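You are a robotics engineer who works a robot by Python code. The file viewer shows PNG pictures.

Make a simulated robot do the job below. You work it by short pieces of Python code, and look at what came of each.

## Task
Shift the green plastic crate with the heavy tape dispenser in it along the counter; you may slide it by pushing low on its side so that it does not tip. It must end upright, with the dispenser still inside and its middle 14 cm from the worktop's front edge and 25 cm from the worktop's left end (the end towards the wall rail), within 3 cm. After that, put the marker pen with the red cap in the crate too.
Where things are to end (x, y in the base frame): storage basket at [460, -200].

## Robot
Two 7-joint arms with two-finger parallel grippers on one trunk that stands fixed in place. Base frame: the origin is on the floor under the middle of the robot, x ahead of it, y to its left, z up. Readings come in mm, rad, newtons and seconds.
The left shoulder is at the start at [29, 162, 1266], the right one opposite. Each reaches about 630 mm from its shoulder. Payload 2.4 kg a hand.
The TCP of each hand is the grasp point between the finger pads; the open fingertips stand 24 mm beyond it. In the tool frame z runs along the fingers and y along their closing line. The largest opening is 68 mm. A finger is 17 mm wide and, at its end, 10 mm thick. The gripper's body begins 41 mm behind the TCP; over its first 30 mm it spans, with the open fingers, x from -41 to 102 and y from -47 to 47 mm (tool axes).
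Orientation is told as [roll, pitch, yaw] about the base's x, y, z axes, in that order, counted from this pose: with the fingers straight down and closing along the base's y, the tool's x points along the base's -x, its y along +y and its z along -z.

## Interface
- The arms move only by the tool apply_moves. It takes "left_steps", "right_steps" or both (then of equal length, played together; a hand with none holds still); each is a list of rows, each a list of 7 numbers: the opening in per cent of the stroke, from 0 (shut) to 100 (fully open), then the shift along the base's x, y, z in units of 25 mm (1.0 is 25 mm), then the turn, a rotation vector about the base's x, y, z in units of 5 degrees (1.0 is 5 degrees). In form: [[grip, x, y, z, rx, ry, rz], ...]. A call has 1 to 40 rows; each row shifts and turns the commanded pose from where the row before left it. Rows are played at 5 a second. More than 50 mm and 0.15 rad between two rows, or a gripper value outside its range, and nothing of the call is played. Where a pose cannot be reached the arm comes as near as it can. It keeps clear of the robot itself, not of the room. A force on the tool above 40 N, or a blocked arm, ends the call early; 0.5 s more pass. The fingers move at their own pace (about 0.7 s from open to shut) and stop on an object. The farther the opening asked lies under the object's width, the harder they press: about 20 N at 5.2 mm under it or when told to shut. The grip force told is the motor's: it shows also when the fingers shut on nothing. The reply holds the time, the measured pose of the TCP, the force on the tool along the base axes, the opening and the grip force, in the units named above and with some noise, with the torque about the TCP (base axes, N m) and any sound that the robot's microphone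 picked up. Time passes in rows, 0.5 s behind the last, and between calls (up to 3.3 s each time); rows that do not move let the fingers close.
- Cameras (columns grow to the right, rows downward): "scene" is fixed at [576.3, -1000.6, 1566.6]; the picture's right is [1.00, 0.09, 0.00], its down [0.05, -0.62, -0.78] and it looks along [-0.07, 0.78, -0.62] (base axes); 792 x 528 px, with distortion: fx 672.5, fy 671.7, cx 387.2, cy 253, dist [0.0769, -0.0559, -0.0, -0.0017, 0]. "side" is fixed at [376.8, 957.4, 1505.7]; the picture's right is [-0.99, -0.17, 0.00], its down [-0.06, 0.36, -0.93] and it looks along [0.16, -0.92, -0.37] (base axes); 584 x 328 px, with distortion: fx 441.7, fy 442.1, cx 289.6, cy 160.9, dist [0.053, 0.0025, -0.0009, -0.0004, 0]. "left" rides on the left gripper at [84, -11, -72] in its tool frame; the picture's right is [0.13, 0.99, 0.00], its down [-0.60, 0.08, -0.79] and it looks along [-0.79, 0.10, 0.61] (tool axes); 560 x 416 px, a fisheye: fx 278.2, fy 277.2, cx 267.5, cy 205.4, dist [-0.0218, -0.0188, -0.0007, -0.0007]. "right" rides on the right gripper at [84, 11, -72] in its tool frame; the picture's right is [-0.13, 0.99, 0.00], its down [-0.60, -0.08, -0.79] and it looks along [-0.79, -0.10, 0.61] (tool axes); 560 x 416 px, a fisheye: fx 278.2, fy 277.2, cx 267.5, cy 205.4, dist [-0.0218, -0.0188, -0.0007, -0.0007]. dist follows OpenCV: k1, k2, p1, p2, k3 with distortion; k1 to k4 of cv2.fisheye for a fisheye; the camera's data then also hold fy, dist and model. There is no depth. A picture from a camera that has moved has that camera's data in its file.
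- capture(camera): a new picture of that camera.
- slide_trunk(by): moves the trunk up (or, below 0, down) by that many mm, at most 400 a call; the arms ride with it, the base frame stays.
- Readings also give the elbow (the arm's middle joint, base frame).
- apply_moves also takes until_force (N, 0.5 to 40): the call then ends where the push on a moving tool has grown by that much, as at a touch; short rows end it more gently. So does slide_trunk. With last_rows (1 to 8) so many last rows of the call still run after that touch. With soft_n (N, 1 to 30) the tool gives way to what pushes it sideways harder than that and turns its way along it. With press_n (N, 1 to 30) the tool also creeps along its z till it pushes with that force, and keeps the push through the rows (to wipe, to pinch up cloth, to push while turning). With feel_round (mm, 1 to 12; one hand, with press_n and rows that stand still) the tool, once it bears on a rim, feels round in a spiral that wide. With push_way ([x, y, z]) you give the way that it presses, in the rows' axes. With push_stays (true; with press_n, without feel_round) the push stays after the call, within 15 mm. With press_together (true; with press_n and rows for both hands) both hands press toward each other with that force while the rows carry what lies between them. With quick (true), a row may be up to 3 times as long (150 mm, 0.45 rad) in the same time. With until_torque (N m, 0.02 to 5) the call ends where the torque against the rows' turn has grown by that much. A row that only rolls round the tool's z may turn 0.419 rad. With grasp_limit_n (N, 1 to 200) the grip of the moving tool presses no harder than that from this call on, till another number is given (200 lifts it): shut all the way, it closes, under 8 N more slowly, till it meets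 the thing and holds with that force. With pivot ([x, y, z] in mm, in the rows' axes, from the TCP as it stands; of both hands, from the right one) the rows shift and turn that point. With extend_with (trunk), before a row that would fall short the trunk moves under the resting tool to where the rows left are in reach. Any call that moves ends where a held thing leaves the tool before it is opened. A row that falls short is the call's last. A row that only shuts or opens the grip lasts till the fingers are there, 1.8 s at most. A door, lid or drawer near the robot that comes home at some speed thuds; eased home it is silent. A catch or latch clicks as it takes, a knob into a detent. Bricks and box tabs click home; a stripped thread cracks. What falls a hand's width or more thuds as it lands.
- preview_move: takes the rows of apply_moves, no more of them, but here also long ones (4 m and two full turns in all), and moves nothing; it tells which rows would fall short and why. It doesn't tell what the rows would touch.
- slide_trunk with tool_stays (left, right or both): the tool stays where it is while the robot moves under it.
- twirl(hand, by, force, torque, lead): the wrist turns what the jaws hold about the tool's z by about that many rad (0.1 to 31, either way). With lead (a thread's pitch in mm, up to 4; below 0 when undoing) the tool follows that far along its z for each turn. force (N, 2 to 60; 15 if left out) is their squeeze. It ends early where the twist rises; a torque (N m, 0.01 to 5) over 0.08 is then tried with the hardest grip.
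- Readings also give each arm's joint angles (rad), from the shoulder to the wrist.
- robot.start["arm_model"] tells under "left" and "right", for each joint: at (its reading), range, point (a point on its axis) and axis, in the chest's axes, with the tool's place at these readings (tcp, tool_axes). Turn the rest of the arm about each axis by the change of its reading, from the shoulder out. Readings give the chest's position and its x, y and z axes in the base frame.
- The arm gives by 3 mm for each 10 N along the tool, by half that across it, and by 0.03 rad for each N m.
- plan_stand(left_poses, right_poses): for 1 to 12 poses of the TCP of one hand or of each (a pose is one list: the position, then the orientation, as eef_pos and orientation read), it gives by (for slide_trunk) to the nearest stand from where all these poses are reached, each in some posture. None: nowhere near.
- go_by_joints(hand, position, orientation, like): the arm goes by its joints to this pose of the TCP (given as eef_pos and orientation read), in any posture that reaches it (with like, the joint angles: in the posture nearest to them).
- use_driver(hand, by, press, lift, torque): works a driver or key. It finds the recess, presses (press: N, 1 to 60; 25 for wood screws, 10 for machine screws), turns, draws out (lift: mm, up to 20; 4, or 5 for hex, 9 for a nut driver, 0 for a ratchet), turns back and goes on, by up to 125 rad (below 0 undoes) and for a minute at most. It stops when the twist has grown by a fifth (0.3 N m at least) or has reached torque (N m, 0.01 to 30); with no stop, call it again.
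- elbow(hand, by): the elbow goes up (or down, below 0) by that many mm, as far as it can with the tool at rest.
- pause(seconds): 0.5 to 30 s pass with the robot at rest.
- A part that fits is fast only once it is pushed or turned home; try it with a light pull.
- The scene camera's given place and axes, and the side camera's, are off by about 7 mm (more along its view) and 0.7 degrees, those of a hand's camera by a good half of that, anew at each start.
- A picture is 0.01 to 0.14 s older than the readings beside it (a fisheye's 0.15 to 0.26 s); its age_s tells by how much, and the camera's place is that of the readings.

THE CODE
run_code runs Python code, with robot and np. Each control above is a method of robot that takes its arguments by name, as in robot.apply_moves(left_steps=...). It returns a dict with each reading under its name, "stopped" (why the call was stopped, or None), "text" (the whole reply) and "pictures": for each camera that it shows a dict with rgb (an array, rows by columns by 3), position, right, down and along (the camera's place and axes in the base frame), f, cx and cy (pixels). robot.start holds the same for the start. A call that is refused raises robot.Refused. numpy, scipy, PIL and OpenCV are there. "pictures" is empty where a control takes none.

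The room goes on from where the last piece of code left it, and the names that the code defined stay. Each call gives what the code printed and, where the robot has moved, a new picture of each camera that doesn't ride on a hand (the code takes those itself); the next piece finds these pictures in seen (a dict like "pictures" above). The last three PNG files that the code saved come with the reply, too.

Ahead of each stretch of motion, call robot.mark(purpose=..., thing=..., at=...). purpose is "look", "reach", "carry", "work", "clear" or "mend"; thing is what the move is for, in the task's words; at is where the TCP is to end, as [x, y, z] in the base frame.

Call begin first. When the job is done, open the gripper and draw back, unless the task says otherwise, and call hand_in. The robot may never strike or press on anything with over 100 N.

Request:
begin()

```text
The code runs in /workdir/runs/start0.
t: 0.0
left_eef_pos: [395.9, -19.4, 1285.4]
left_orientation: [0.003, 0.0, 0.002]
left_contact_force: [0.2, 0.1, -0.7]
left_moment: [0.05, 0.02, -0.02]
left_gripper_width: 67.9
left_grasp_force: 0.0
left_joint angles: [1.969, -0.049, -1.274, 0.798, 1.649, -2.014, 0.92]
left_elbow: [248.4, 125.8, 1357.8]
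right_eef_pos: [257.2, -310.8, 1179.1]
right_orientation: [0.0, 0.002, 0.0]
right_contact_force: [-0.7, 1.0, -0.1]
right_moment: [0.02, 0.0, 0.02]
right_gripper_width: 68.0
right_grasp_force: 0.0
right_joint angles: [0.684, 1.442, -0.216, 2.087, 1.698, -2.0, 0.599]
right_elbow: [69.4, -399.4, 1251.7]
trunk travel left (down, up): [-479.0, 371.0]
chest position: [13.8, -3.1, 1266.0]
chest axes: [[0.9992, 0.0001, -0.0397], [0.0, 1.0, 0.0023], [0.0397, -0.0023, 0.9992]]
at 0 s; pictures: scene, side
```

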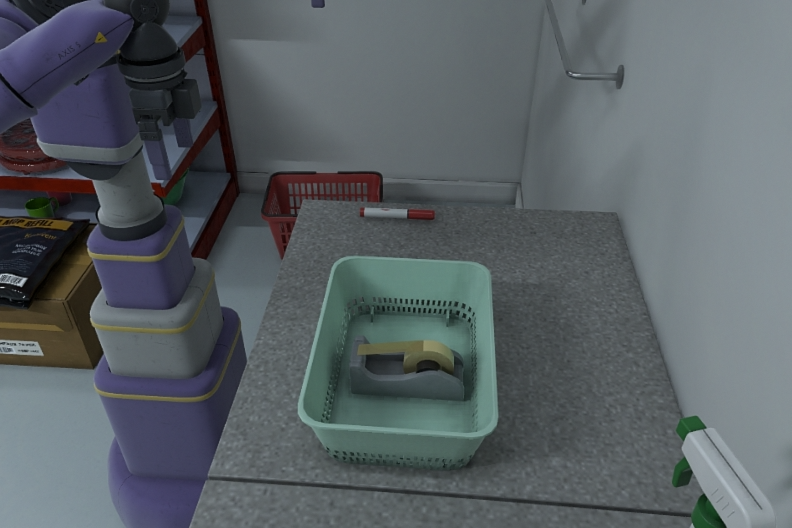

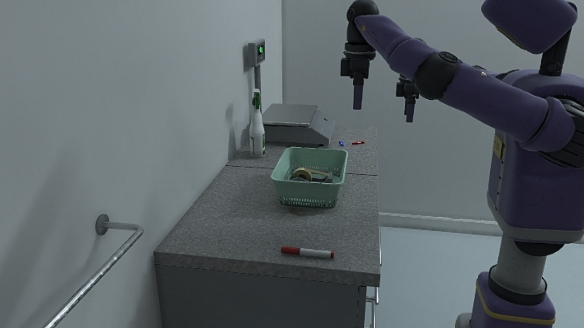

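```python
import numpy as np, cv2
from PIL import Image
print(robot.start.keys())
print(robot.start['arm_model'])
P={}
for c in ['scene','side','left','right']:
    r=robot.capture(camera=c)
    P[c]=r['pictures'][c]
    print(c,{k:v for k,v in P[c].items() if k!='rgb'})
    Image.fromarray(P[c]['rgb']).save(f'{c}0.png')
def crop(p,box,s,name):
    im=Image.fromarray(p['rgb']).crop(box)
    im=im.resize((int(im.width*s),int(im.height*s)),Image.BICUBIC); im.save(name)
crop(P['side'],(140,80,400,300),5,'a.png')
import os; print(os.getcwd())
```

```text
dict_keys(['stopped', 'text', 't', 'left_eef_pos', 'left_orientation', 'left_contact_force', 'left_moment', 'left_gripper_width', 'left_grasp_force', 'left_joint angles', 'left_elbow', 'right_eef_pos', 'right_orientation', 'right_contact_force', 'right_moment', 'right_gripper_width', 'right_grasp_force', 'right_joint angles', 'right_elbow', 'trunk travel left (down, up)', 'chest position', 'chest axes', 'pictures', 'arm_model'])
{'left': {'at': [1.96821, -0.04817, -1.27426, 0.79709, 1.65003, -2.01394, 0.91944], 'range': [[-1.15192, 2.96706], [-0.40143, 2.56563], [-2.56563, 2.56563], [0.03491, 2.51327], [-2.86234, 2.86234], [-2.00713, 2.00713], [-3.00197, 3.00197]], 'point': [[14.7, 104.1, 0.0], [14.7, 165.2, -0.2], [80.7, 161.8, 27.8], [230.5, 128.9, 99.8], [288.1, 94.9, 134.6], [367.7, -12.6, 202.8], [370.1, -12.8, 147.8]], 'axis': [[-0.0001, -1.0, 0.0023], [-0.3908, 0.0022, 0.9205], [-0.9194, 0.0473, -0.3905], [0.3608, -0.294, -0.8851], [-0.5304, 0.716, -0.454], [-0.7933, -0.608, -0.032], [-0.0427, 0.0031, 0.9991]], 'slides': [False, False, False, False, False, False, False], 'tcp': [374.8, -13.1, 36.9], 'tool_axes': [[-0.9991, -0.0021, -0.0427], [-0.002, 1.0, -0.0032], [0.0427, -0.0031, -0.9991]]}, 'right': {'at': [0.68417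, 1.44129, -0.2159, 2.08776, 1.69803, -2.00032, 0.59812], 'range': [[-1.15192, 2.96706], [-0.40143, 2.56563], [-2.56563, 2.56563], [0.03491, 2.51327], [-2.86234, 2.86234], [-2.00713, 2.00713], [-3.00197, 3.00197]], 'point': [[14.7, -98.1, 0.4], [14.7, -159.3, 0.6], [20.6, -230.5, -6.4], [57.6, -395.8, -10.8], [122.8, -381.6, 24.3], [232.8, -304.3, 91.1], [235.0, -304.5, 36.2]], 'axis': [[-0.0001, -1.0, 0.0023], [-0.7723, -0.0014, -0.6353], [0.082, -0.9919, -0.0975], [-0.4499, -0.1241, 0.8844], [0.7326, 0.5151, 0.4449], [0.5637, -0.8255, 0.0274], [0.0416, -0.0048, -0.9991]], 'slides': [False, False, False, False, False, False, False], 'tcp': [239.7, -305.1, -74.7], 'tool_axes': [[-0.9991, -0.0015, -0.0416], [-0.0013, 1.0, -0.0048], [0.0416, -0.0048, -0.9991]]}}
scene {'position': array([  576.3, -1000.6,  1566.6]), 'right': array([0.9964, 0.0851, 0.    ]), 'down': array([ 0.0528, -0.6178, -0.7846]), 'along': array([-0.0668,  0.7817, -0.6201]), 'f': 672.5, 'cx': 387.2, 'cy': 253.0, 'fy': 671.7, 'dist': array([ 0.0769, -0.0559, -0.    , -0.0017,  0.    ]), 'model': 'radial', 'age_s': 0.034}
side {'position': array([ 376.8,  957.4, 1505.7]), 'right': array([-0.9851, -0.1722,  0.    ]), 'down': array([-0.0629,  0.3601, -0.9308]), 'along': array([ 0.1602, -0.9169, -0.3656]), 'f': 441.7, 'cx': 289.6, 'cy': 160.9, 'fy': 442.1, 'dist': array([ 0.053 ,  0.0025, -0.0009, -0.0004,  0.    ]), 'model': 'radial', 'age_s': 0.022}
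left {'position': array([ 311.4,  -30. , 1357.2]), 'right': array([-0.1334,  0.991 ,  0.0013]), 'down': array([0.6028, 0.0801, 0.7938]), 'along': array([ 0.7866,  0.1067, -0.6081]), 'f': 278.2, 'cx': 267.5, 'cy': 205.4, 'fy': 277.2, 'dist': array([-0.0218, -0.0188, -0.0007, -0.0007]), 'model': 'fisheye', 'age_s': 0.218}
right {'position': array([ 171.7, -299.7, 1252.3]), 'right': array([ 1.265e-01,  9.920e-01, -9.000e-04]), 'down': array([ 0.6072, -0.0767,  0.7908]), 'along': array([ 0.7844, -0.1005, -0.612 ]), 'f': 278.2, 'cx': 267.5, 'cy': 205.4, 'fy': 277.2, 'dist': array([-0.0218, -0.0188, -0.0007, -0.0007]), 'model': 'fisheye', 'age_s': 0.162}
/workdir/runs/start0
at 0 s; pictures: left0.png, right0.png, a.png
```

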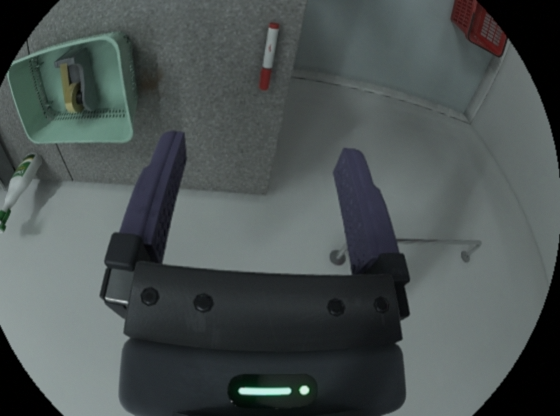

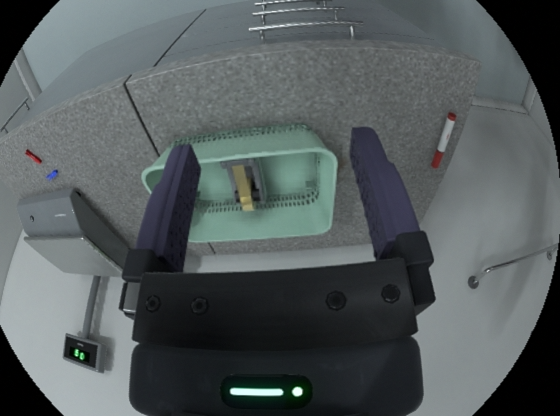

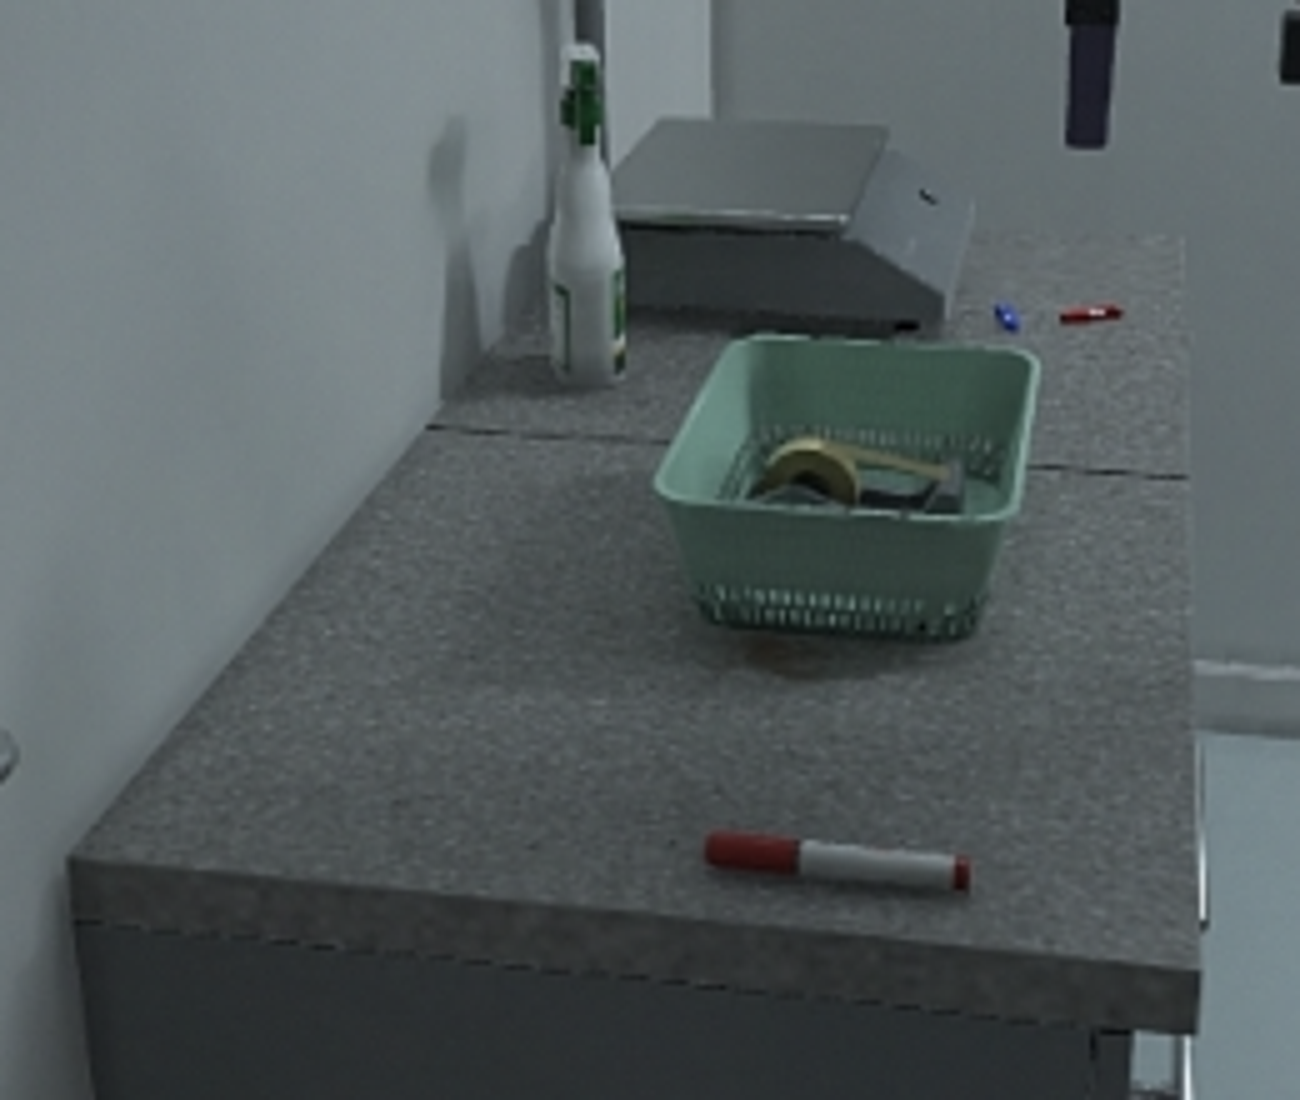

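```python
def K(p): return np.array([[p['f'],0,p['cx']],[0,p.get('fy',p['f']),p['cy']],[0,0,1.]])
def Rm(p): return np.array([p['right'],p['down'],p['along']])
def ray(p,uv):
    pts=np.array(uv,float).reshape(1,1,2)
    if p.get('model')=='fisheye': n=cv2.fisheye.undistortPoints(pts,K(p),np.array(p['dist'],float))
    else: n=cv2.undistortPoints(pts,K(p),np.array(p['dist'],float))
    d=np.array([*n.ravel(),1.])@Rm(p); return np.array(p['position'],float),d/np.linalg.norm(d)
def proj(p,X):
    X=np.atleast_2d(np.array(X,float)); c=(X-p['position'])@Rm(p).T
    if p.get('model')=='fisheye': u,_=cv2.fisheye.projectPoints(c.reshape(-1,1,3),np.zeros(3),np.zeros(3),K(p),np.array(p['dist'],float))
    else: u,_=cv2.projectPoints(c.reshape(-1,1,3),np.zeros(3),np.zeros(3),K(p),np.array(p['dist'],float))
    return u.reshape(-1,2)
def onz(p,uv,z):
    o,d=ray(p,uv); return o+d*(z-o[2])/d[2]
def tri(obs):
    A=np.zeros((3,3));b=np.zeros(3);rs=[]
    for p,uv in obs:
        o,d=ray(p,uv);M=np.eye(3)-np.outer(d,d);A+=M;b+=M@o;rs.append((o,M))
    X=np.linalg.solve(A,b); return X,[round(float(np.linalg.norm(M@(X-o))),1) for o,M in rs]
from PIL import ImageDraw
def crop(p,box,s,name,pts=None,gain=1.0,grid=20):
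    a=np.clip(p['rgb'].astype(float)*gain,0,255).astype(np.uint8)
    im=Image.fromarray(a).crop(box)
    im=im.resize((int(im.width*s),int(im.height*s)),Image.BICUBIC)
    d=ImageDraw.Draw(im)
    if grid:
        for u in range((box[0]//grid+1)*grid,box[2],grid):
            x=(u+.5-box[0])*s; d.line([x,0,x,8],fill='yellow'); d.text((x-8,9),str(u),fill='yellow')
        for v in range((box[1]//grid+1)*grid,box[3],grid):
            y=(v+.5-box[1])*s; d.line([0,y,8,y],fill='yellow'); d.text((10,y-5),str(v),fill='yellow')
    if pts is not None:
        for u,v in proj(p,pts):
            x=(u+.5-box[0])*s;y=(v+.5-box[1])*s; d.ellipse([x-1.5,y-1.5,x+1.5,y+1.5],fill='magenta')
    im.save(name)
crop(P['scene'],(270,180,530,490),4,'a.png',gain=1.3)
crop(P['left'],(0,0,320,220),4,'b.png',gain=1.4)
crop(P['right'],(110,20,500,270),3.5,'c.png',gain=1.2)
```

```text
at 0 s; pictures: a.png, b.png, c.png
```

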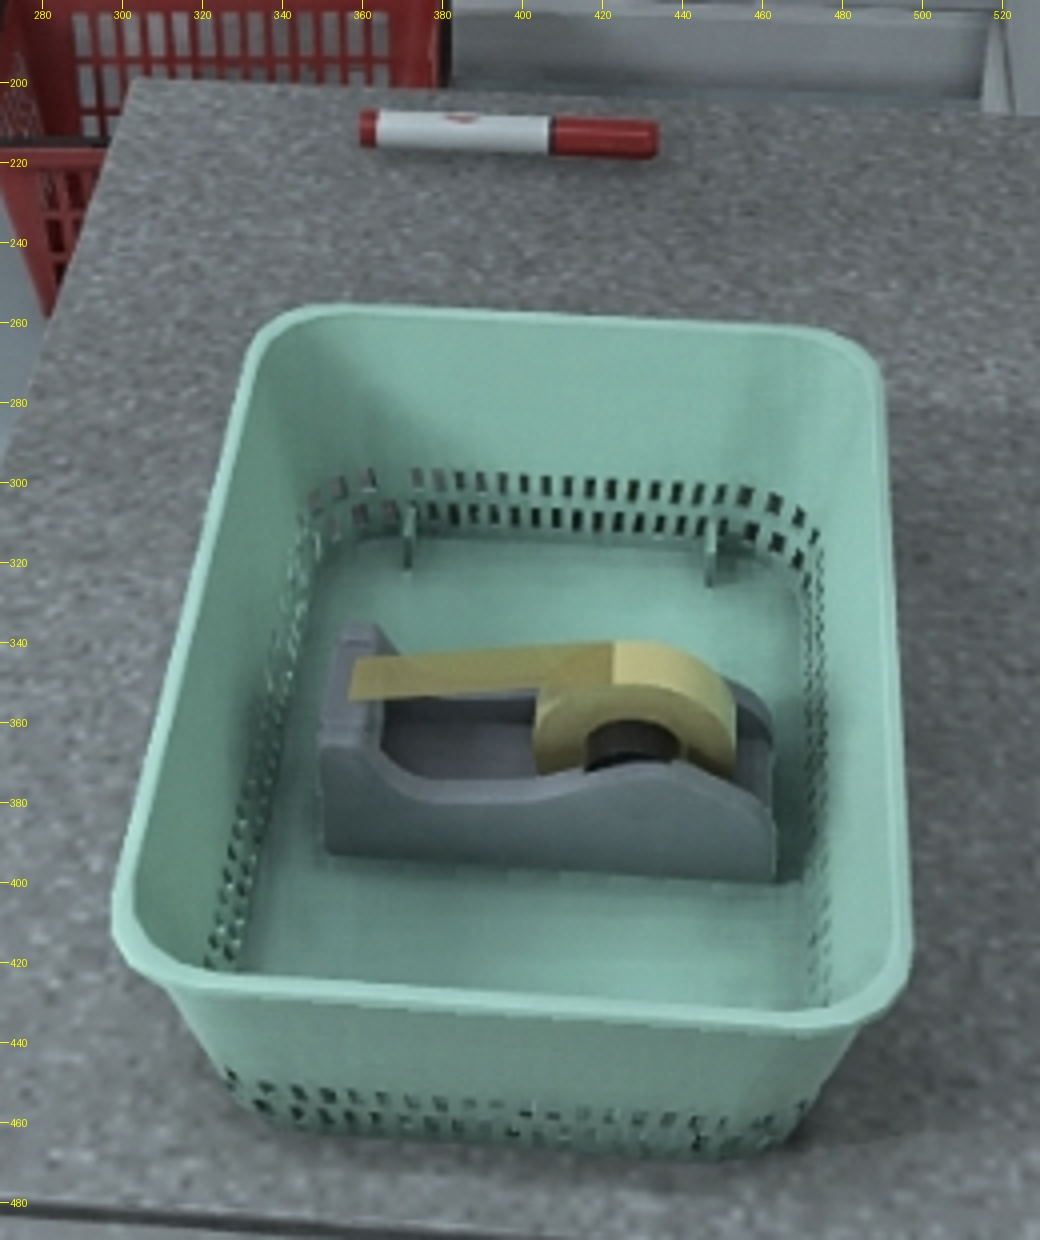

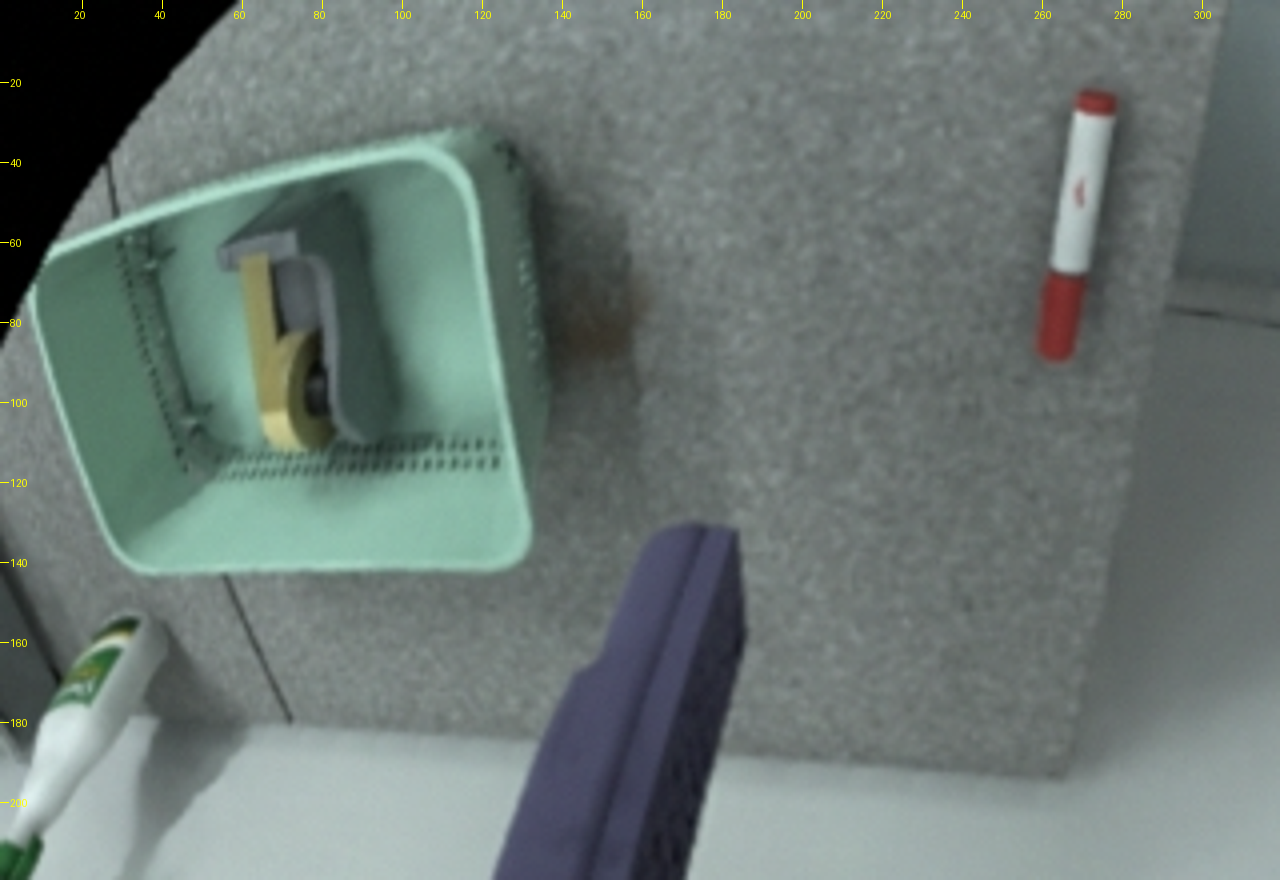

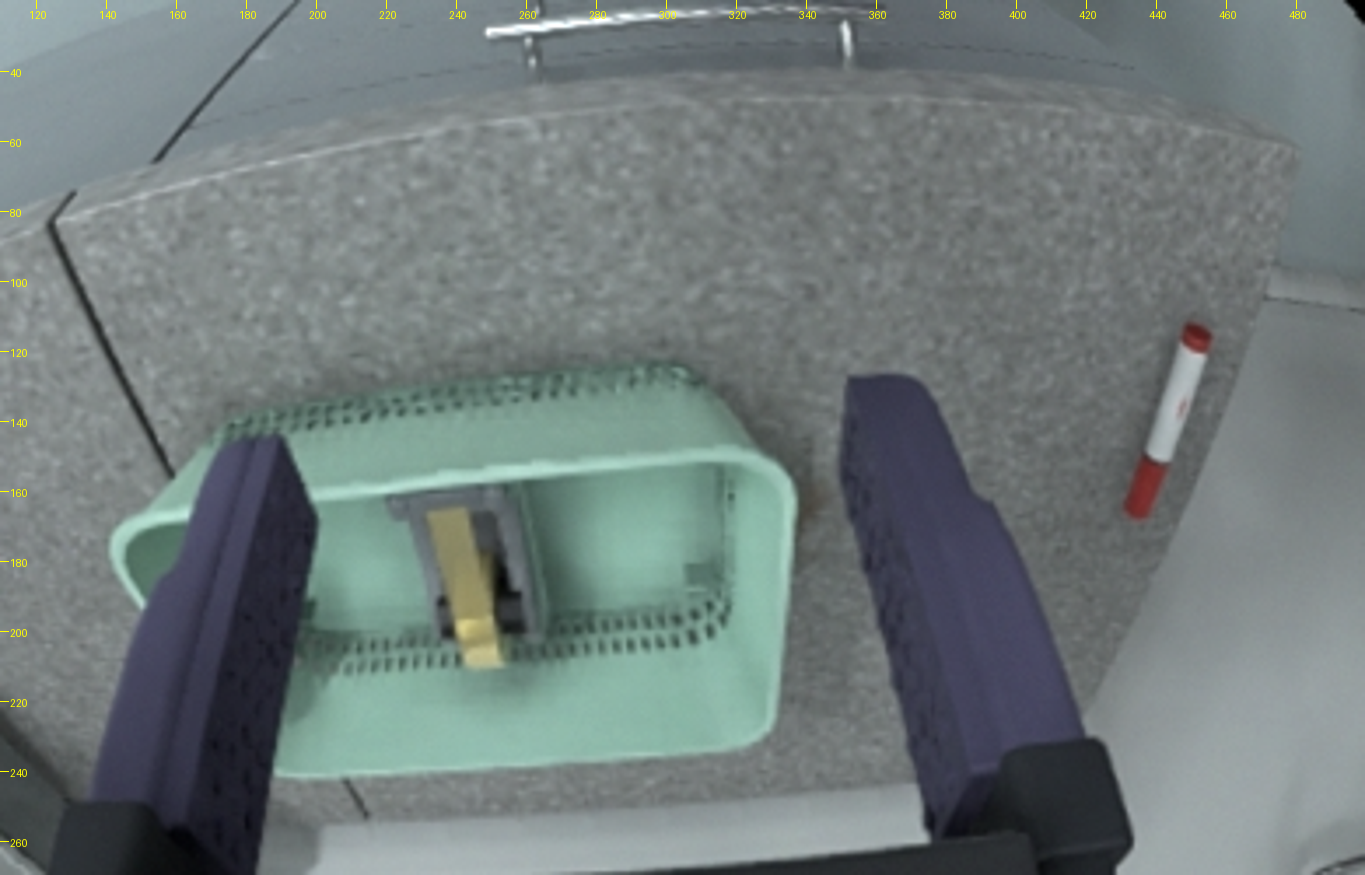

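```python
def cv(box,s,x,y): return (box[0]+x/s-.5, box[1]+y/s-.5)
S=lambda x,y:(P['scene'],cv((270,180),4,x,y))
L=lambda x,y:(P['left'],cv((0,0),4,x,y))
Rr=lambda x,y:(P['right'],cv((110,20),3.5,x,y))
D=lambda x,y:(P['side'],cv((140,80),5,x,y))
obs={
'mk_tail':[S(360,128),L(1097,95),Rr(1197,330),D(970,873)],
'mk_cap':[S(659,139),L(1055,358),Rr(1137,514),D(706,849)],
'mk_mid':[S(551,136),L(1067,272),Rr(1156,458),D(799,857)],
'FL':[S(133,77),Rr(1298,150),D(1199,968)],
'BL':[(P['scene'],(617,212)),L(1064,777),D(70,857)],
'seamF':[(P['scene'],(208,478)),Rr(52,224),D(1188,477)],
'seamB':[L(291,722),Rr(368,818),D(427,427)],
}
for k,o in obs.items():
    X,e=tri(o); print(k,X.round(1),e)
crop(P['scene'],(180,180,792,528),2,'a.png',gain=1.3)
crop(P['side'],(260,130,400,270),8,'b.png',gain=1.5,grid=10)
```

```text
mk_tail [ 4.329e+02 -7.000e-01  8.732e+02] [9.5, 1.7, 9.6, 5.0]
mk_cap [5.698e+02 1.000e-01 8.741e+02] [8.2, 3.0, 9.7, 4.2]
mk_mid [521.8  -1.2 874.2] [7.9, 2.4, 8.5, 4.1]
FL [319.1  46.7 863.9] [10.3, 9.3, 5.1]
BL [901.   41.3 863. ] [4.8, 3.3, 4.0]
seamF [ 320.3 -556.9  864.2] [7.1, 4.9, 5.1]
seamB [ 893.2 -558.5  865.8] [5.4, 6.9, 2.5]
at 0 s; pictures: a.png, b.png
```

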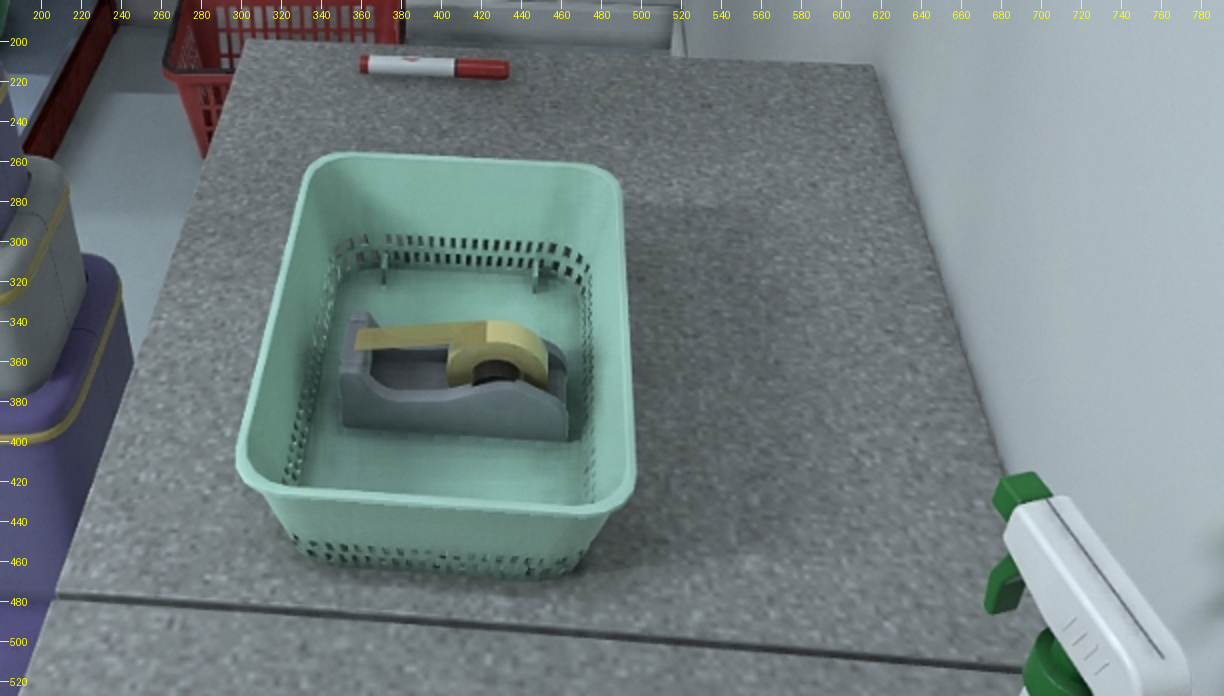

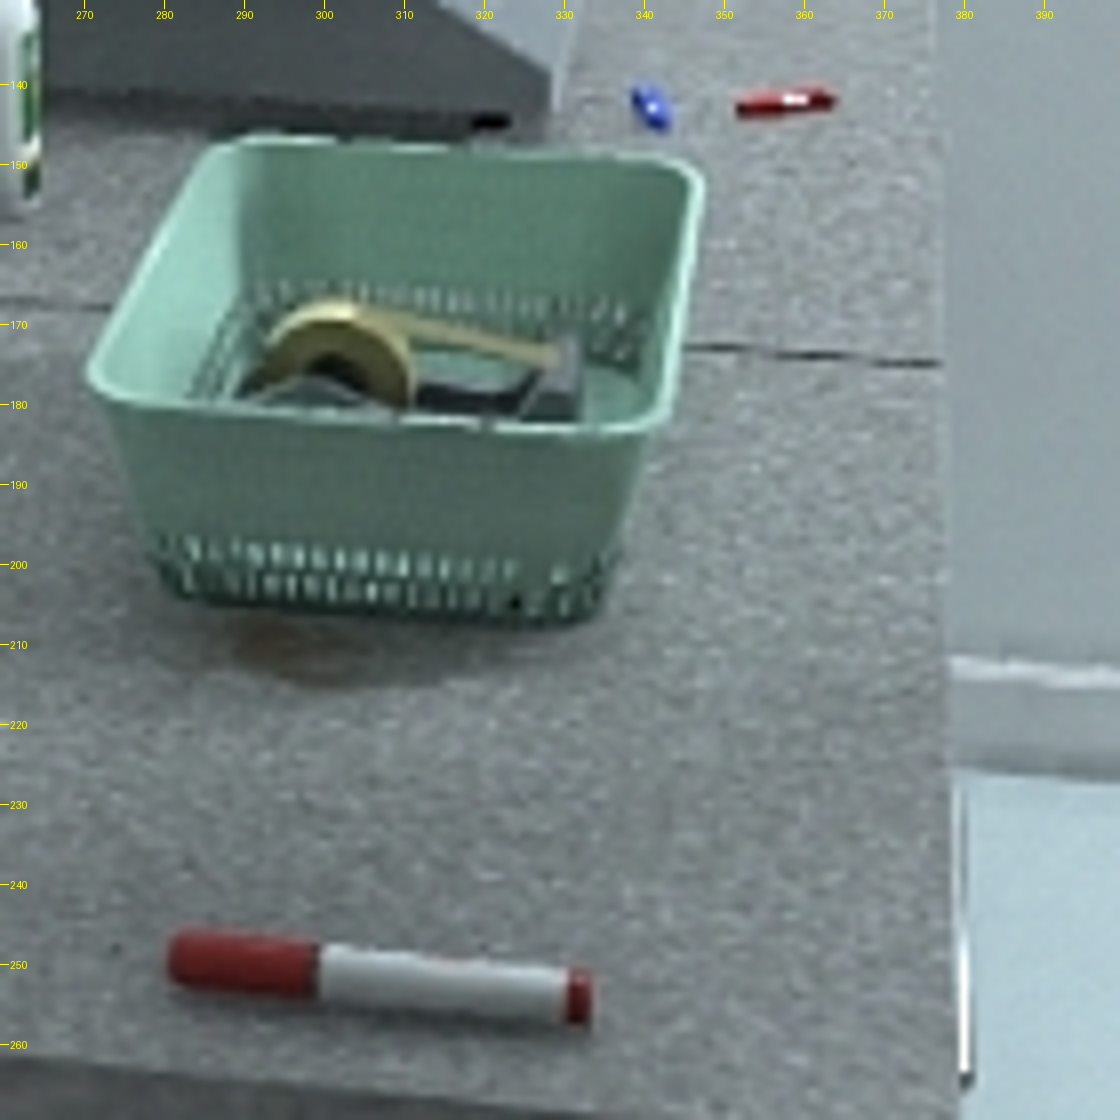

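```python
st=robot.start
def tips(r,h):
    from scipy.spatial.transform import Rotation as Ro
    p=np.array(r[h+'_eef_pos']); R=Ro.from_euler('xyz',r[h+'_orientation']).as_matrix()@np.diag([-1,1,-1.])
    w=r[h+'_gripper_width']/2
    return np.array([p+R@np.array([sx*8.5,sy*(w+t),24]) for sx in(-1,1) for sy in(-1,1) for t in (0,10)])
pts=np.vstack([tips(st,'left'),tips(st,'right')])
crop(P['side'],(330,50,430,135),11,'a.png',pts=pts,gain=1.8,grid=10)
crop(P['scene'],(110,70,220,195),8,'b.png',pts=pts,gain=1.8,grid=10)
crop(P['scene'],(280,0,360,40),10,'c.png',pts=pts,gain=1.5,grid=10)
```

```text
at 0 s; pictures: a.png, b.png, c.png
```

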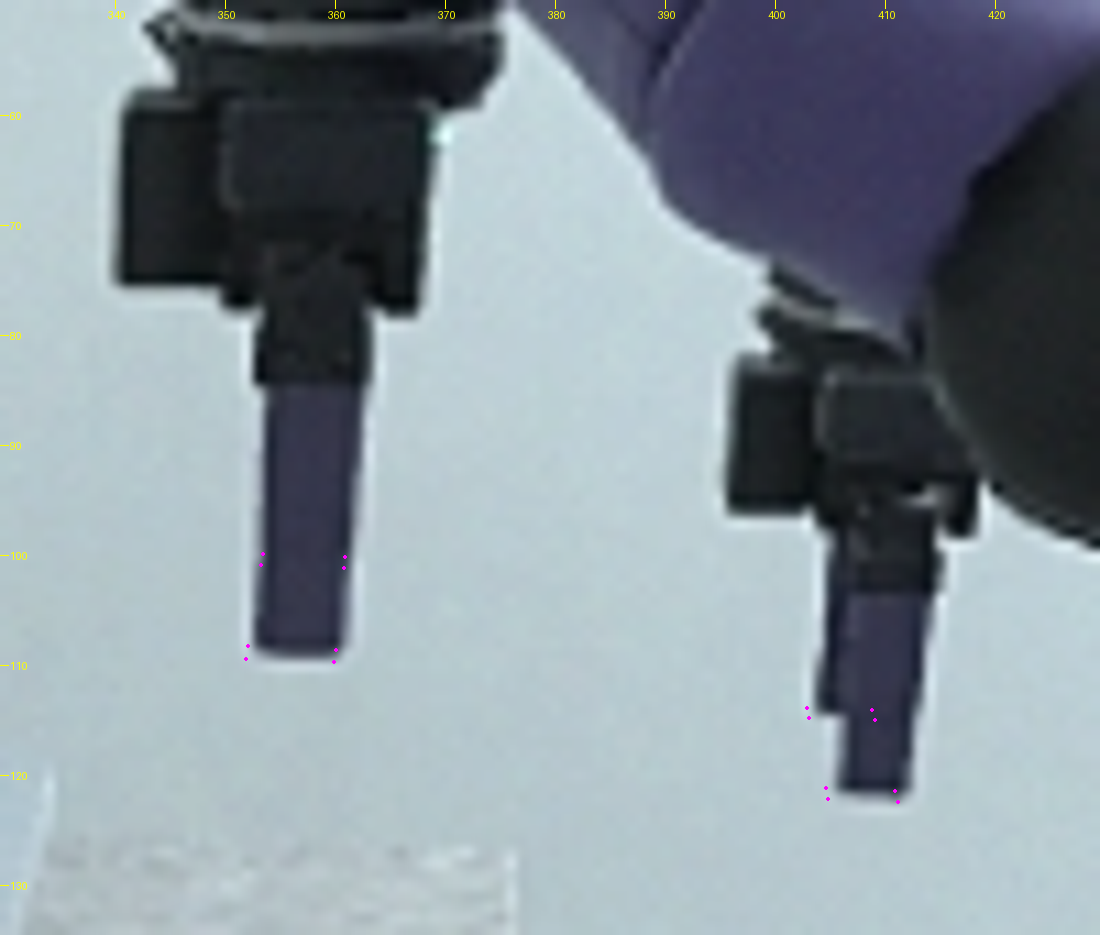

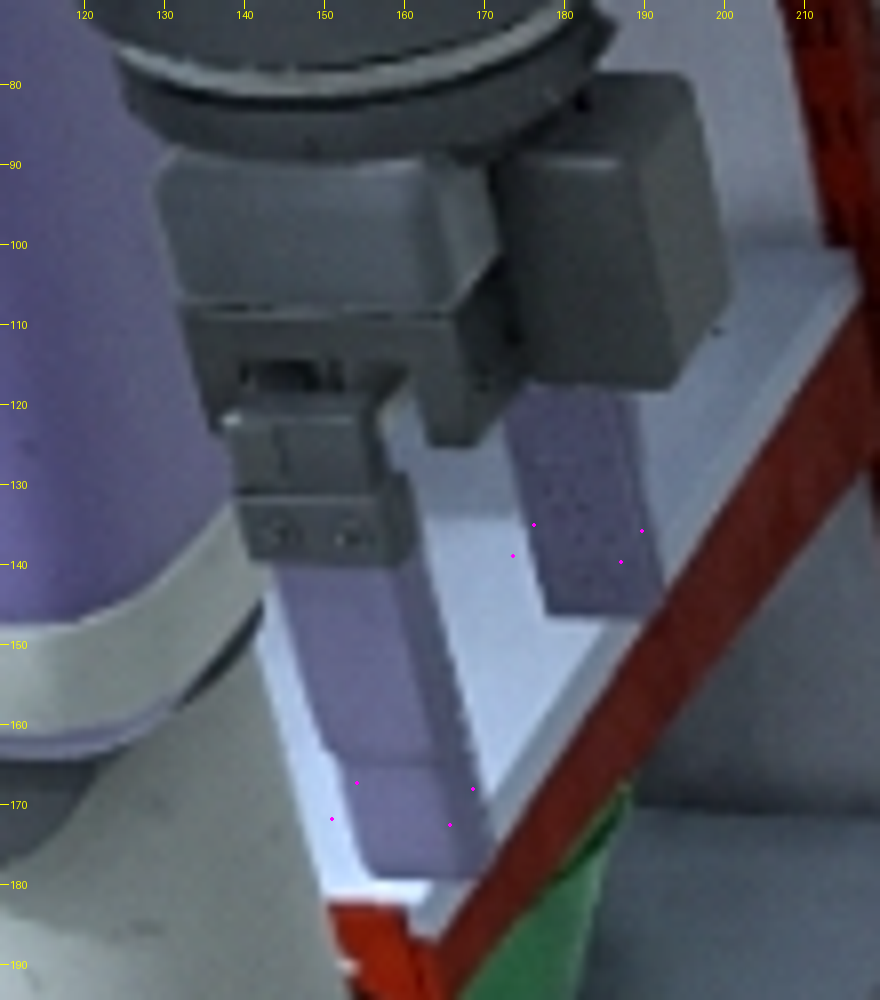

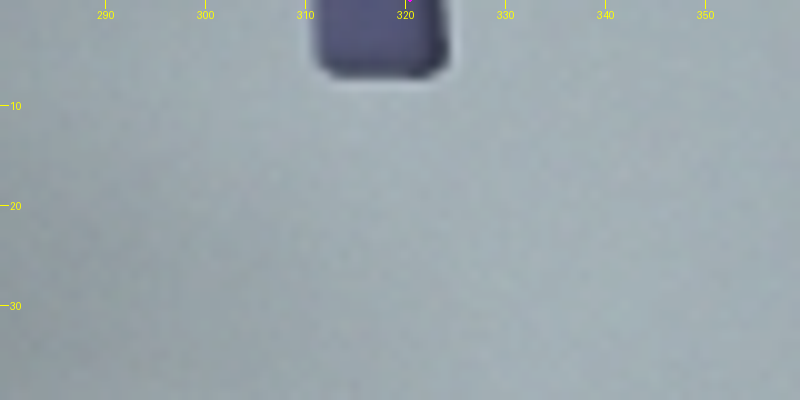

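```python
from scipy.spatial.transform import Rotation as Ro
from scipy.optimize import least_squares
def toolR(r,h): return Ro.from_euler('xyz',r[h+'_orientation']).as_matrix()@np.diag([-1,1,-1.])
def tp(r,h,v): return np.array(r[h+'_eef_pos'])+toolR(r,h)@np.array(v,float)
def adj(p,q):
    # correction in the camera's own frame
    R=Rm(p); o=dict(p); R2=Ro.from_rotvec(q[3:]).as_matrix()@R
    o['position']=np.array(p['position'])+q[:3]@R; o['right'],o['down'],o['along']=R2; return o
name={id(P[c]):c for c in P}
cams=['scene','side','left','right']
known=[('scene',cv((110,70),8,368,878),tp(st,'right',[8.5,-44,24])),
('scene',cv((110,70),8,546,615),tp(st,'right',[8.5,34,24])),
('scene',cv((110,70),8,655,619),tp(st,'right',[-8.5,34,24])),
('scene',cv((280,0),10,375,78),tp(st,'left',[0,-44,24])),
('side',cv((330,50),11,299,658),tp(st,'left',[0,44,24])),
('side',cv((330,50),11,873,796),tp(st,'right',[0,44,24])),
('side',cv((330,50),11,816,715),tp(st,'right',[-8.5,-34,24])),
]
keys=list(obs); X0=np.array([tri(obs[k])[0] for k in keys])
def res(v):
    Q=v[:24].reshape(4,6); X=v[24:-1].reshape(-1,3); H=v[-1]; r=[]
    C={c:adj(P[c],Q[i]) for i,c in enumerate(cams)}
    for i,c in enumerate(cams):
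        k=1 if i<2 else .55
        r+=list(Q[i,:3]/(k*np.array([4,4,7])))+list(Q[i,3:]/(k*np.radians(.5)))
    for j,k in enumerate(keys):
        for p,uv in obs[k]: r+=list((proj(C[name[id(p)]],X[j])[0]-uv)/.7)
        if k in('FL','BL','seamF','seamB'): r.append((X[j,2]-H)/.5)
        else: r.append((X[j,2]-H-9.5)/1.5)
    for c,uv,Y in known: r+=list((proj(C[c],Y)[0]-uv)/.9)
    return np.array(r)
s=least_squares(res,np.r_[np.zeros(24),X0.ravel(),865],x_scale='jac')
Q=s.x[:24].reshape(4,6); print(Q.round(4), s.cost)
for k,X in zip(keys,s.x[24:-1].reshape(-1,3)): print(k,X.round(1))
print(s.x[-1]); cov=np.linalg.inv(s.jac.T@s.jac); print(np.sqrt(np.diag(cov))[24:].round(1))
CQ={c:Q[i] for i,c in enumerate(cams)}
C={c:adj(P[c],CQ[c]) for c in cams}
```

```text
[[ 9.8690e-01 -1.3967e+00 -2.1486e+00 -6.8000e-03  6.3000e-03 -4.6000e-03]
 [-7.6940e-01 -4.6850e-01 -1.7121e+00  5.0000e-04  1.2000e-03 -2.6000e-03]
 [ 9.3760e-01  2.6800e-01  9.5000e-02  3.0000e-03 -3.4000e-03 -1.7000e-03]
 [ 2.3410e-01  1.8265e+00  5.6586e+00  7.7000e-03  3.9000e-03 -7.0000e-04]] 9.992963989230113
mk_tail [4.335e+02 3.000e-01 8.778e+02]
mk_cap [569.8   1.  878.6]
mk_mid [ 5.220e+02 -2.000e-01  8.787e+02]
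FL [320.3  46.4 868.6]
BL [898.4  46.7 868.5]
seamF [ 321.2 -552.8  868.7]
seamB [ 895.9 -557.7  868.5]
868.6088587537876
[1.4 2.1 1.8 1.6 2.2 1.8 1.5 2.1 1.8 1.4 2.4 1.7 2.6 2.9 1.7 1.4 1.9 1.7
 3.8 3.6 1.8 1.7]
at 0 s; pictures: none, as the robot has not moved
```

```python
H=869.
def rrect(a,b,r,n=8):
    out=[]
    for k,(sx,sy) in enumerate([(1,1),(-1,1),(-1,-1),(1,-1)]):
        for t in np.linspace(0,np.pi/2,n)+k*np.pi/2: out.append([sx*(a-r)+r*np.cos(t),sy*(b-r)+r*np.sin(t)])
    return np.array(out)
def dens(p,step=12):
    o=[]
    for i in range(len(p)):
        a,b=p[i],p[(i+1)%len(p)]; n=14 if (i%8==7) else 1
        for t in np.arange(n)/n:o.append(a+(b-a)*t)
    return np.array(o)
def crate(v):
    x,y,th,a,b,r,h,a2,b2,r2=v; R=np.array([[np.cos(th),-np.sin(th)],[np.sin(th),np.cos(th)]])
    o=[]
    for aa,bb,rr,z in[(a,b,r,h),(a,b,r,h-4),(a2,b2,r2,2)]:
        p=dens(rrect(aa,bb,rr))@R.T+[x,y]; o.append(np.c_[p,np.full(len(p),H+z)])
    return np.vstack(o)
def gmask(p):
    a=p['rgb'].astype(float); g=(a[...,1]-a[...,0])/(a[...,1]+a[...,0]+10)
    m=((g>0.075)&(a[...,1]>a[...,2]+3)).astype(np.uint8)
    m=cv2.morphologyEx(m,cv2.MORPH_OPEN,np.ones((2,2)),anchor=(0,0)) if False else m
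    m=cv2.morphologyEx(m,cv2.MORPH_OPEN,np.ones((3,3)))
    m=cv2.morphologyEx(m,cv2.MORPH_CLOSE,np.ones((5,5)))
    n,l,stt,_=cv2.connectedComponentsWithStats(m); i=1+np.argmax(stt[1:,4]); return (l==i).astype(np.uint8)
def contour(p):
    cs,_=cv2.findContours(gmask(p),cv2.RETR_EXTERNAL,cv2.CHAIN_APPROX_NONE); return max(cs,key=len).reshape(-1,2).astype(float)
from scipy.spatial import ConvexHull
def prep(p,c0):
    uv=contour(p)[::2]; d=np.array([ray(p,u)[1] for u in uv])
    z=c0-p['position']; z/=np.linalg.norm(z); x=np.cross(z,[0.3,0.2,1]);x/=np.linalg.norm(x); B=np.array([x,np.cross(z,x),z])
    e=d@B.T; return p,B,e[:,:2]/e[:,2:]*p['f']
def sil(v,pre):
    X=crate(v); r=[]
    for p,B,e in pre:
        c=(X-p['position'])@B.T; c=c[:,:2]/c[:,2:]*p['f']; eq=ConvexHull(c).equations
        r.append((e@eq[:,:2].T+eq[:,2]).max(1)+.5)
    return np.concatenate(r)
c0=np.array([540,-380,920.])
pre=[prep(C[c],c0) for c in cams]
s=least_squares(sil,[540,-380,0,110,150,30,115,90,130,30],args=(pre,),loss='soft_l1',x_scale=[1,1,.01,1,1,1,1,1,1,1])
s=least_squares(sil,s.x,args=(pre,),loss='cauchy',x_scale=[1,1,.01,1,1,1,1,1,1,1])
V=s.x; print(V.round(3),np.median(abs(s.fun)))
crop(C['scene'],(270,230,530,490),4,'a.png',pts=crate(V),gain=1.2)
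crop(C['side'],(260,130,370,220),8,'b.png',pts=crate(V),gain=1.4)
crop(C['right'],(110,100,370,270),4,'c.png',pts=crate(V),gain=1.2)
```

```text
[ 5.41225e+02 -3.90314e+02 -3.00000e-03  1.12338e+02  1.51973e+02
  3.04080e+01  9.66640e+01  9.08620e+01  1.28333e+02  3.18370e+01] 0.7305128581525082
at 0 s; pictures: a.png, b.png, c.png
```

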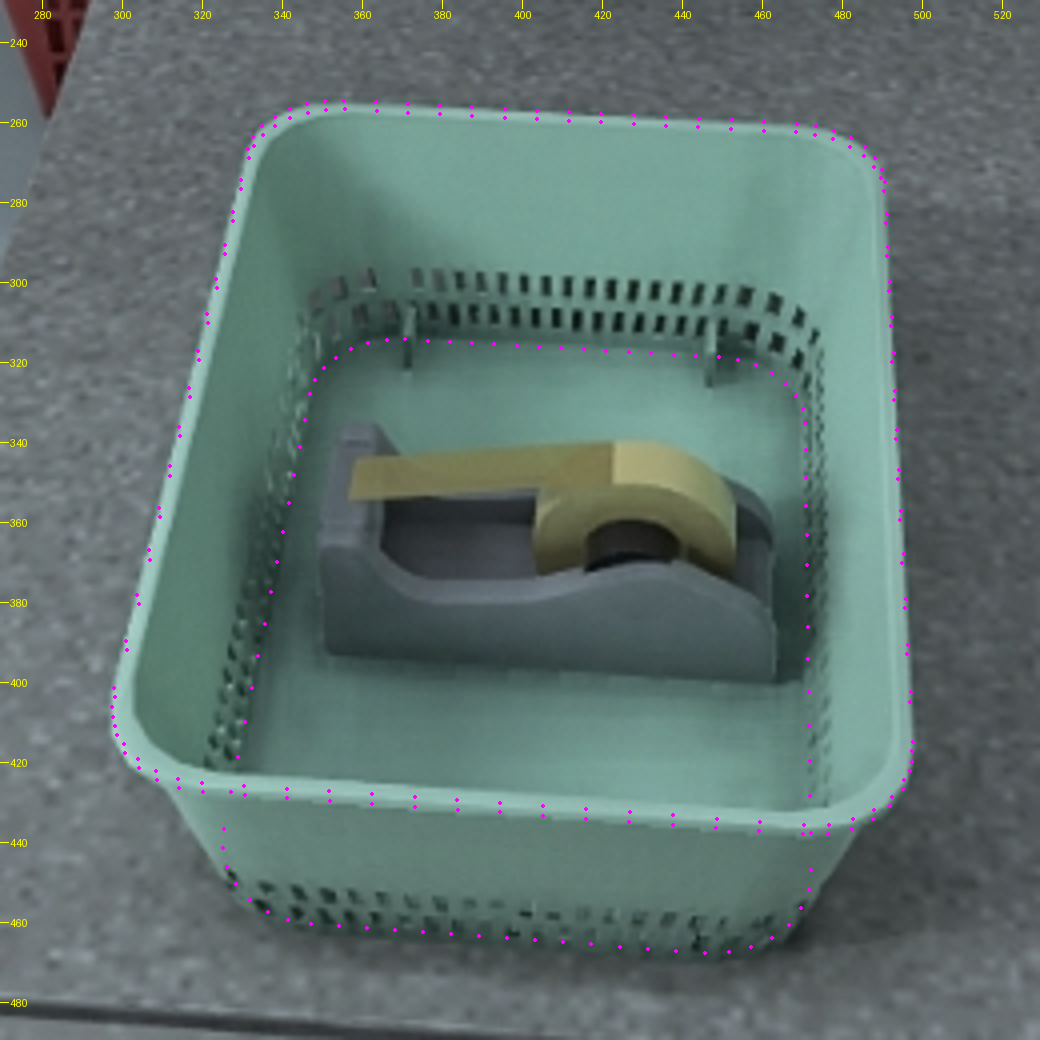

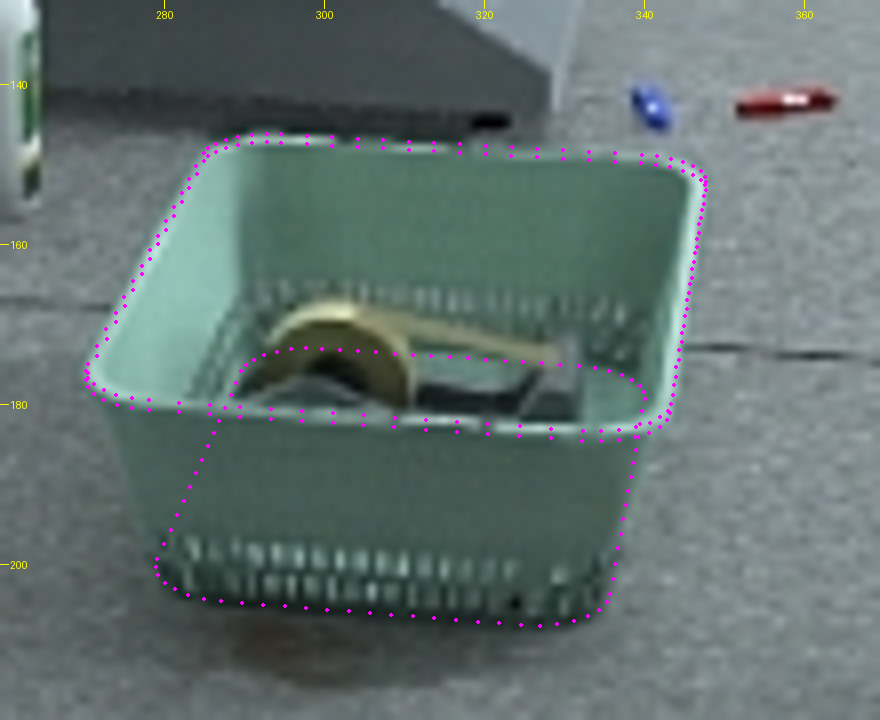

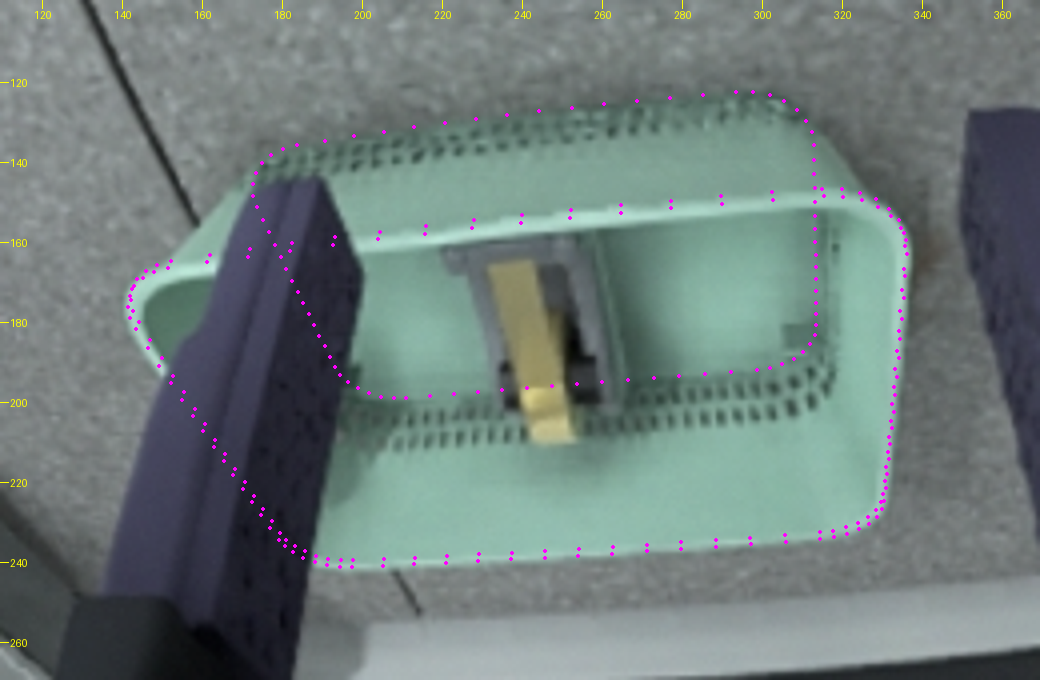

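```python
D0=np.diag([-1,1,-1.])
def rpy(Rt): return list(Ro.from_matrix(Rt@D0).as_euler('xyz'))
def mk(yaw,tilt,roll=0):
    # fingers lean from straight down by tilt towards heading yaw; roll about tool z
    return Ro.from_euler('z',yaw,degrees=True).as_matrix()@Ro.from_euler('y',-tilt,degrees=True).as_matrix()@D0@Ro.from_euler('z',roll,degrees=True).as_matrix()
r=robot.plan_stand(right_poses=[[540,-540,900]+rpy(mk(-20,50))]); print(r)
for pos in ([600,-545,900],[540,-545,900],[500,-545,900],[450,-545,900]):
    for yaw in(-30,0,30,60):
        out=[]
        for tilt in (0,30,50,70,85):
            r=robot.plan_stand(right_poses=[list(pos)+rpy(mk(yaw,tilt))]); out.append(r.get('by'))
        print(pos,yaw,out)
```

```text
{'stopped': None, 'text': 'by: None', 'by': None, 'pictures': {}}
[600, -545, 900] -30 [None, None, None, None, None]
[600, -545, 900] 0 [None, None, None, None, None]
[600, -545, 900] 30 [None, None, None, None, None]
[600, -545, 900] 60 [None, None, None, None, None]
[540, -545, 900] -30 [None, None, None, None, -400.0]
[540, -545, 900] 0 [None, None, None, None, None]
[540, -545, 900] 30 [None, None, None, None, None]
[540, -545, 900] 60 [None, None, None, None, None]
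[500, -545, 900] -30 [None, None, None, -400.0, -400.0]
[500, -545, 900] 0 [None, None, None, None, None]
[500, -545, 900] 30 [None, None, None, None, None]
[500, -545, 900] 60 [None, None, None, None, None]
[450, -545, 900] -30 [None, None, -300.0, -300.0, -400.0]
[450, -545, 900] 0 [None, None, None, None, -400.0]
[450, -545, 900] 30 [None, None, None, None, None]
[450, -545, 900] 60 [None, None, None, None, None]
at 0 s; pictures: scene, side
```

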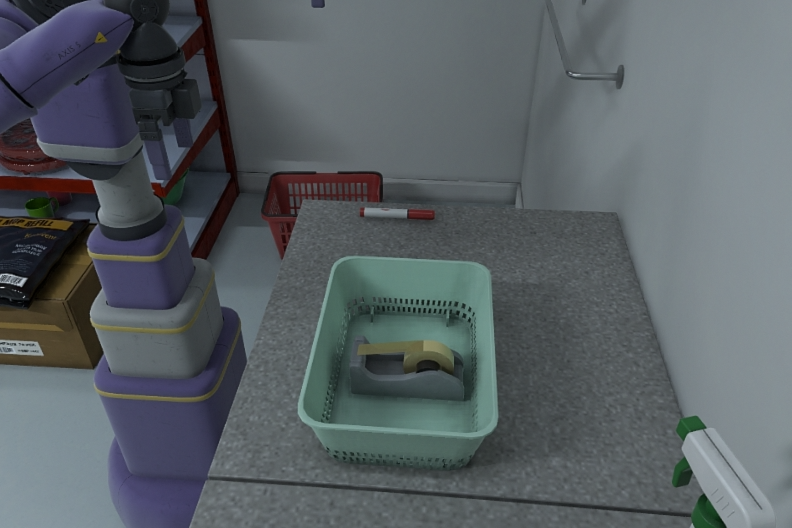

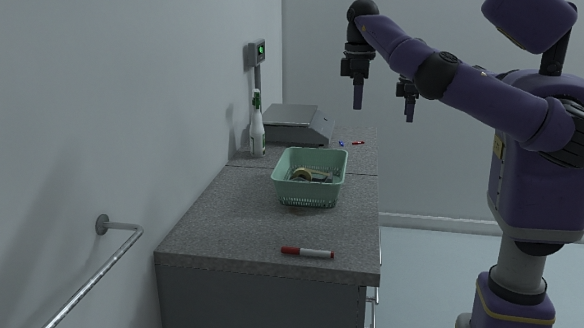

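```python
import time
def maxr(h,az,z,tilt,roll=0,dyaw=0):
    sh=np.array([29,162 if h=='left' else -162]); lo,hi=350,850; best=None
    for i in range(6):
        m=(lo+hi)/2; p=sh+m*np.array([np.cos(np.radians(az)),np.sin(np.radians(az))])
        b=robot.plan_stand(**{h+'_poses':[[p[0],p[1],z]+rpy(mk(az+dyaw,tilt,roll))]})['by']
        if b is None: hi=m
        else: lo=m;best=(p.round(),b)
    return round(lo),best
t=time.time()
for az in (-35,-10):
    for tilt in (0,20,40,60,75):
        print(az,tilt,maxr('right',az,905,tilt))
print(time.time()-t)
r=robot.preview_move(right_steps=[[100,(480-257)/25,(-270+311)/25,(905-1179)/25,0,-4,0]]);print(r)
```

```text
-35 0 (452, (array([ 399., -421.]), -200.0))
-35 20 (514, (array([ 450., -457.]), -200.0))
-35 40 (569, (array([ 495., -488.]), -300.0))
-35 60 (608, (array([ 527., -511.]), -300.0))
-35 75 (639, (array([ 552., -529.]), -400.0))
-10 0 (459, (array([ 481., -242.]), -300.0))
-10 20 (522, (array([ 543., -253.]), -300.0))
-10 40 (577, (array([ 597., -262.]), -300.0))
-10 60 (623, (array([ 643., -270.]), -400.0))
-10 75 (647, (array([ 666., -274.]), -400.0))
6.7267231941223145
{'stopped': None, 'text': 'every row is in reach', 'every row is in reach': '', 'pictures': {}}
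at 0 s; pictures: scene, side
```

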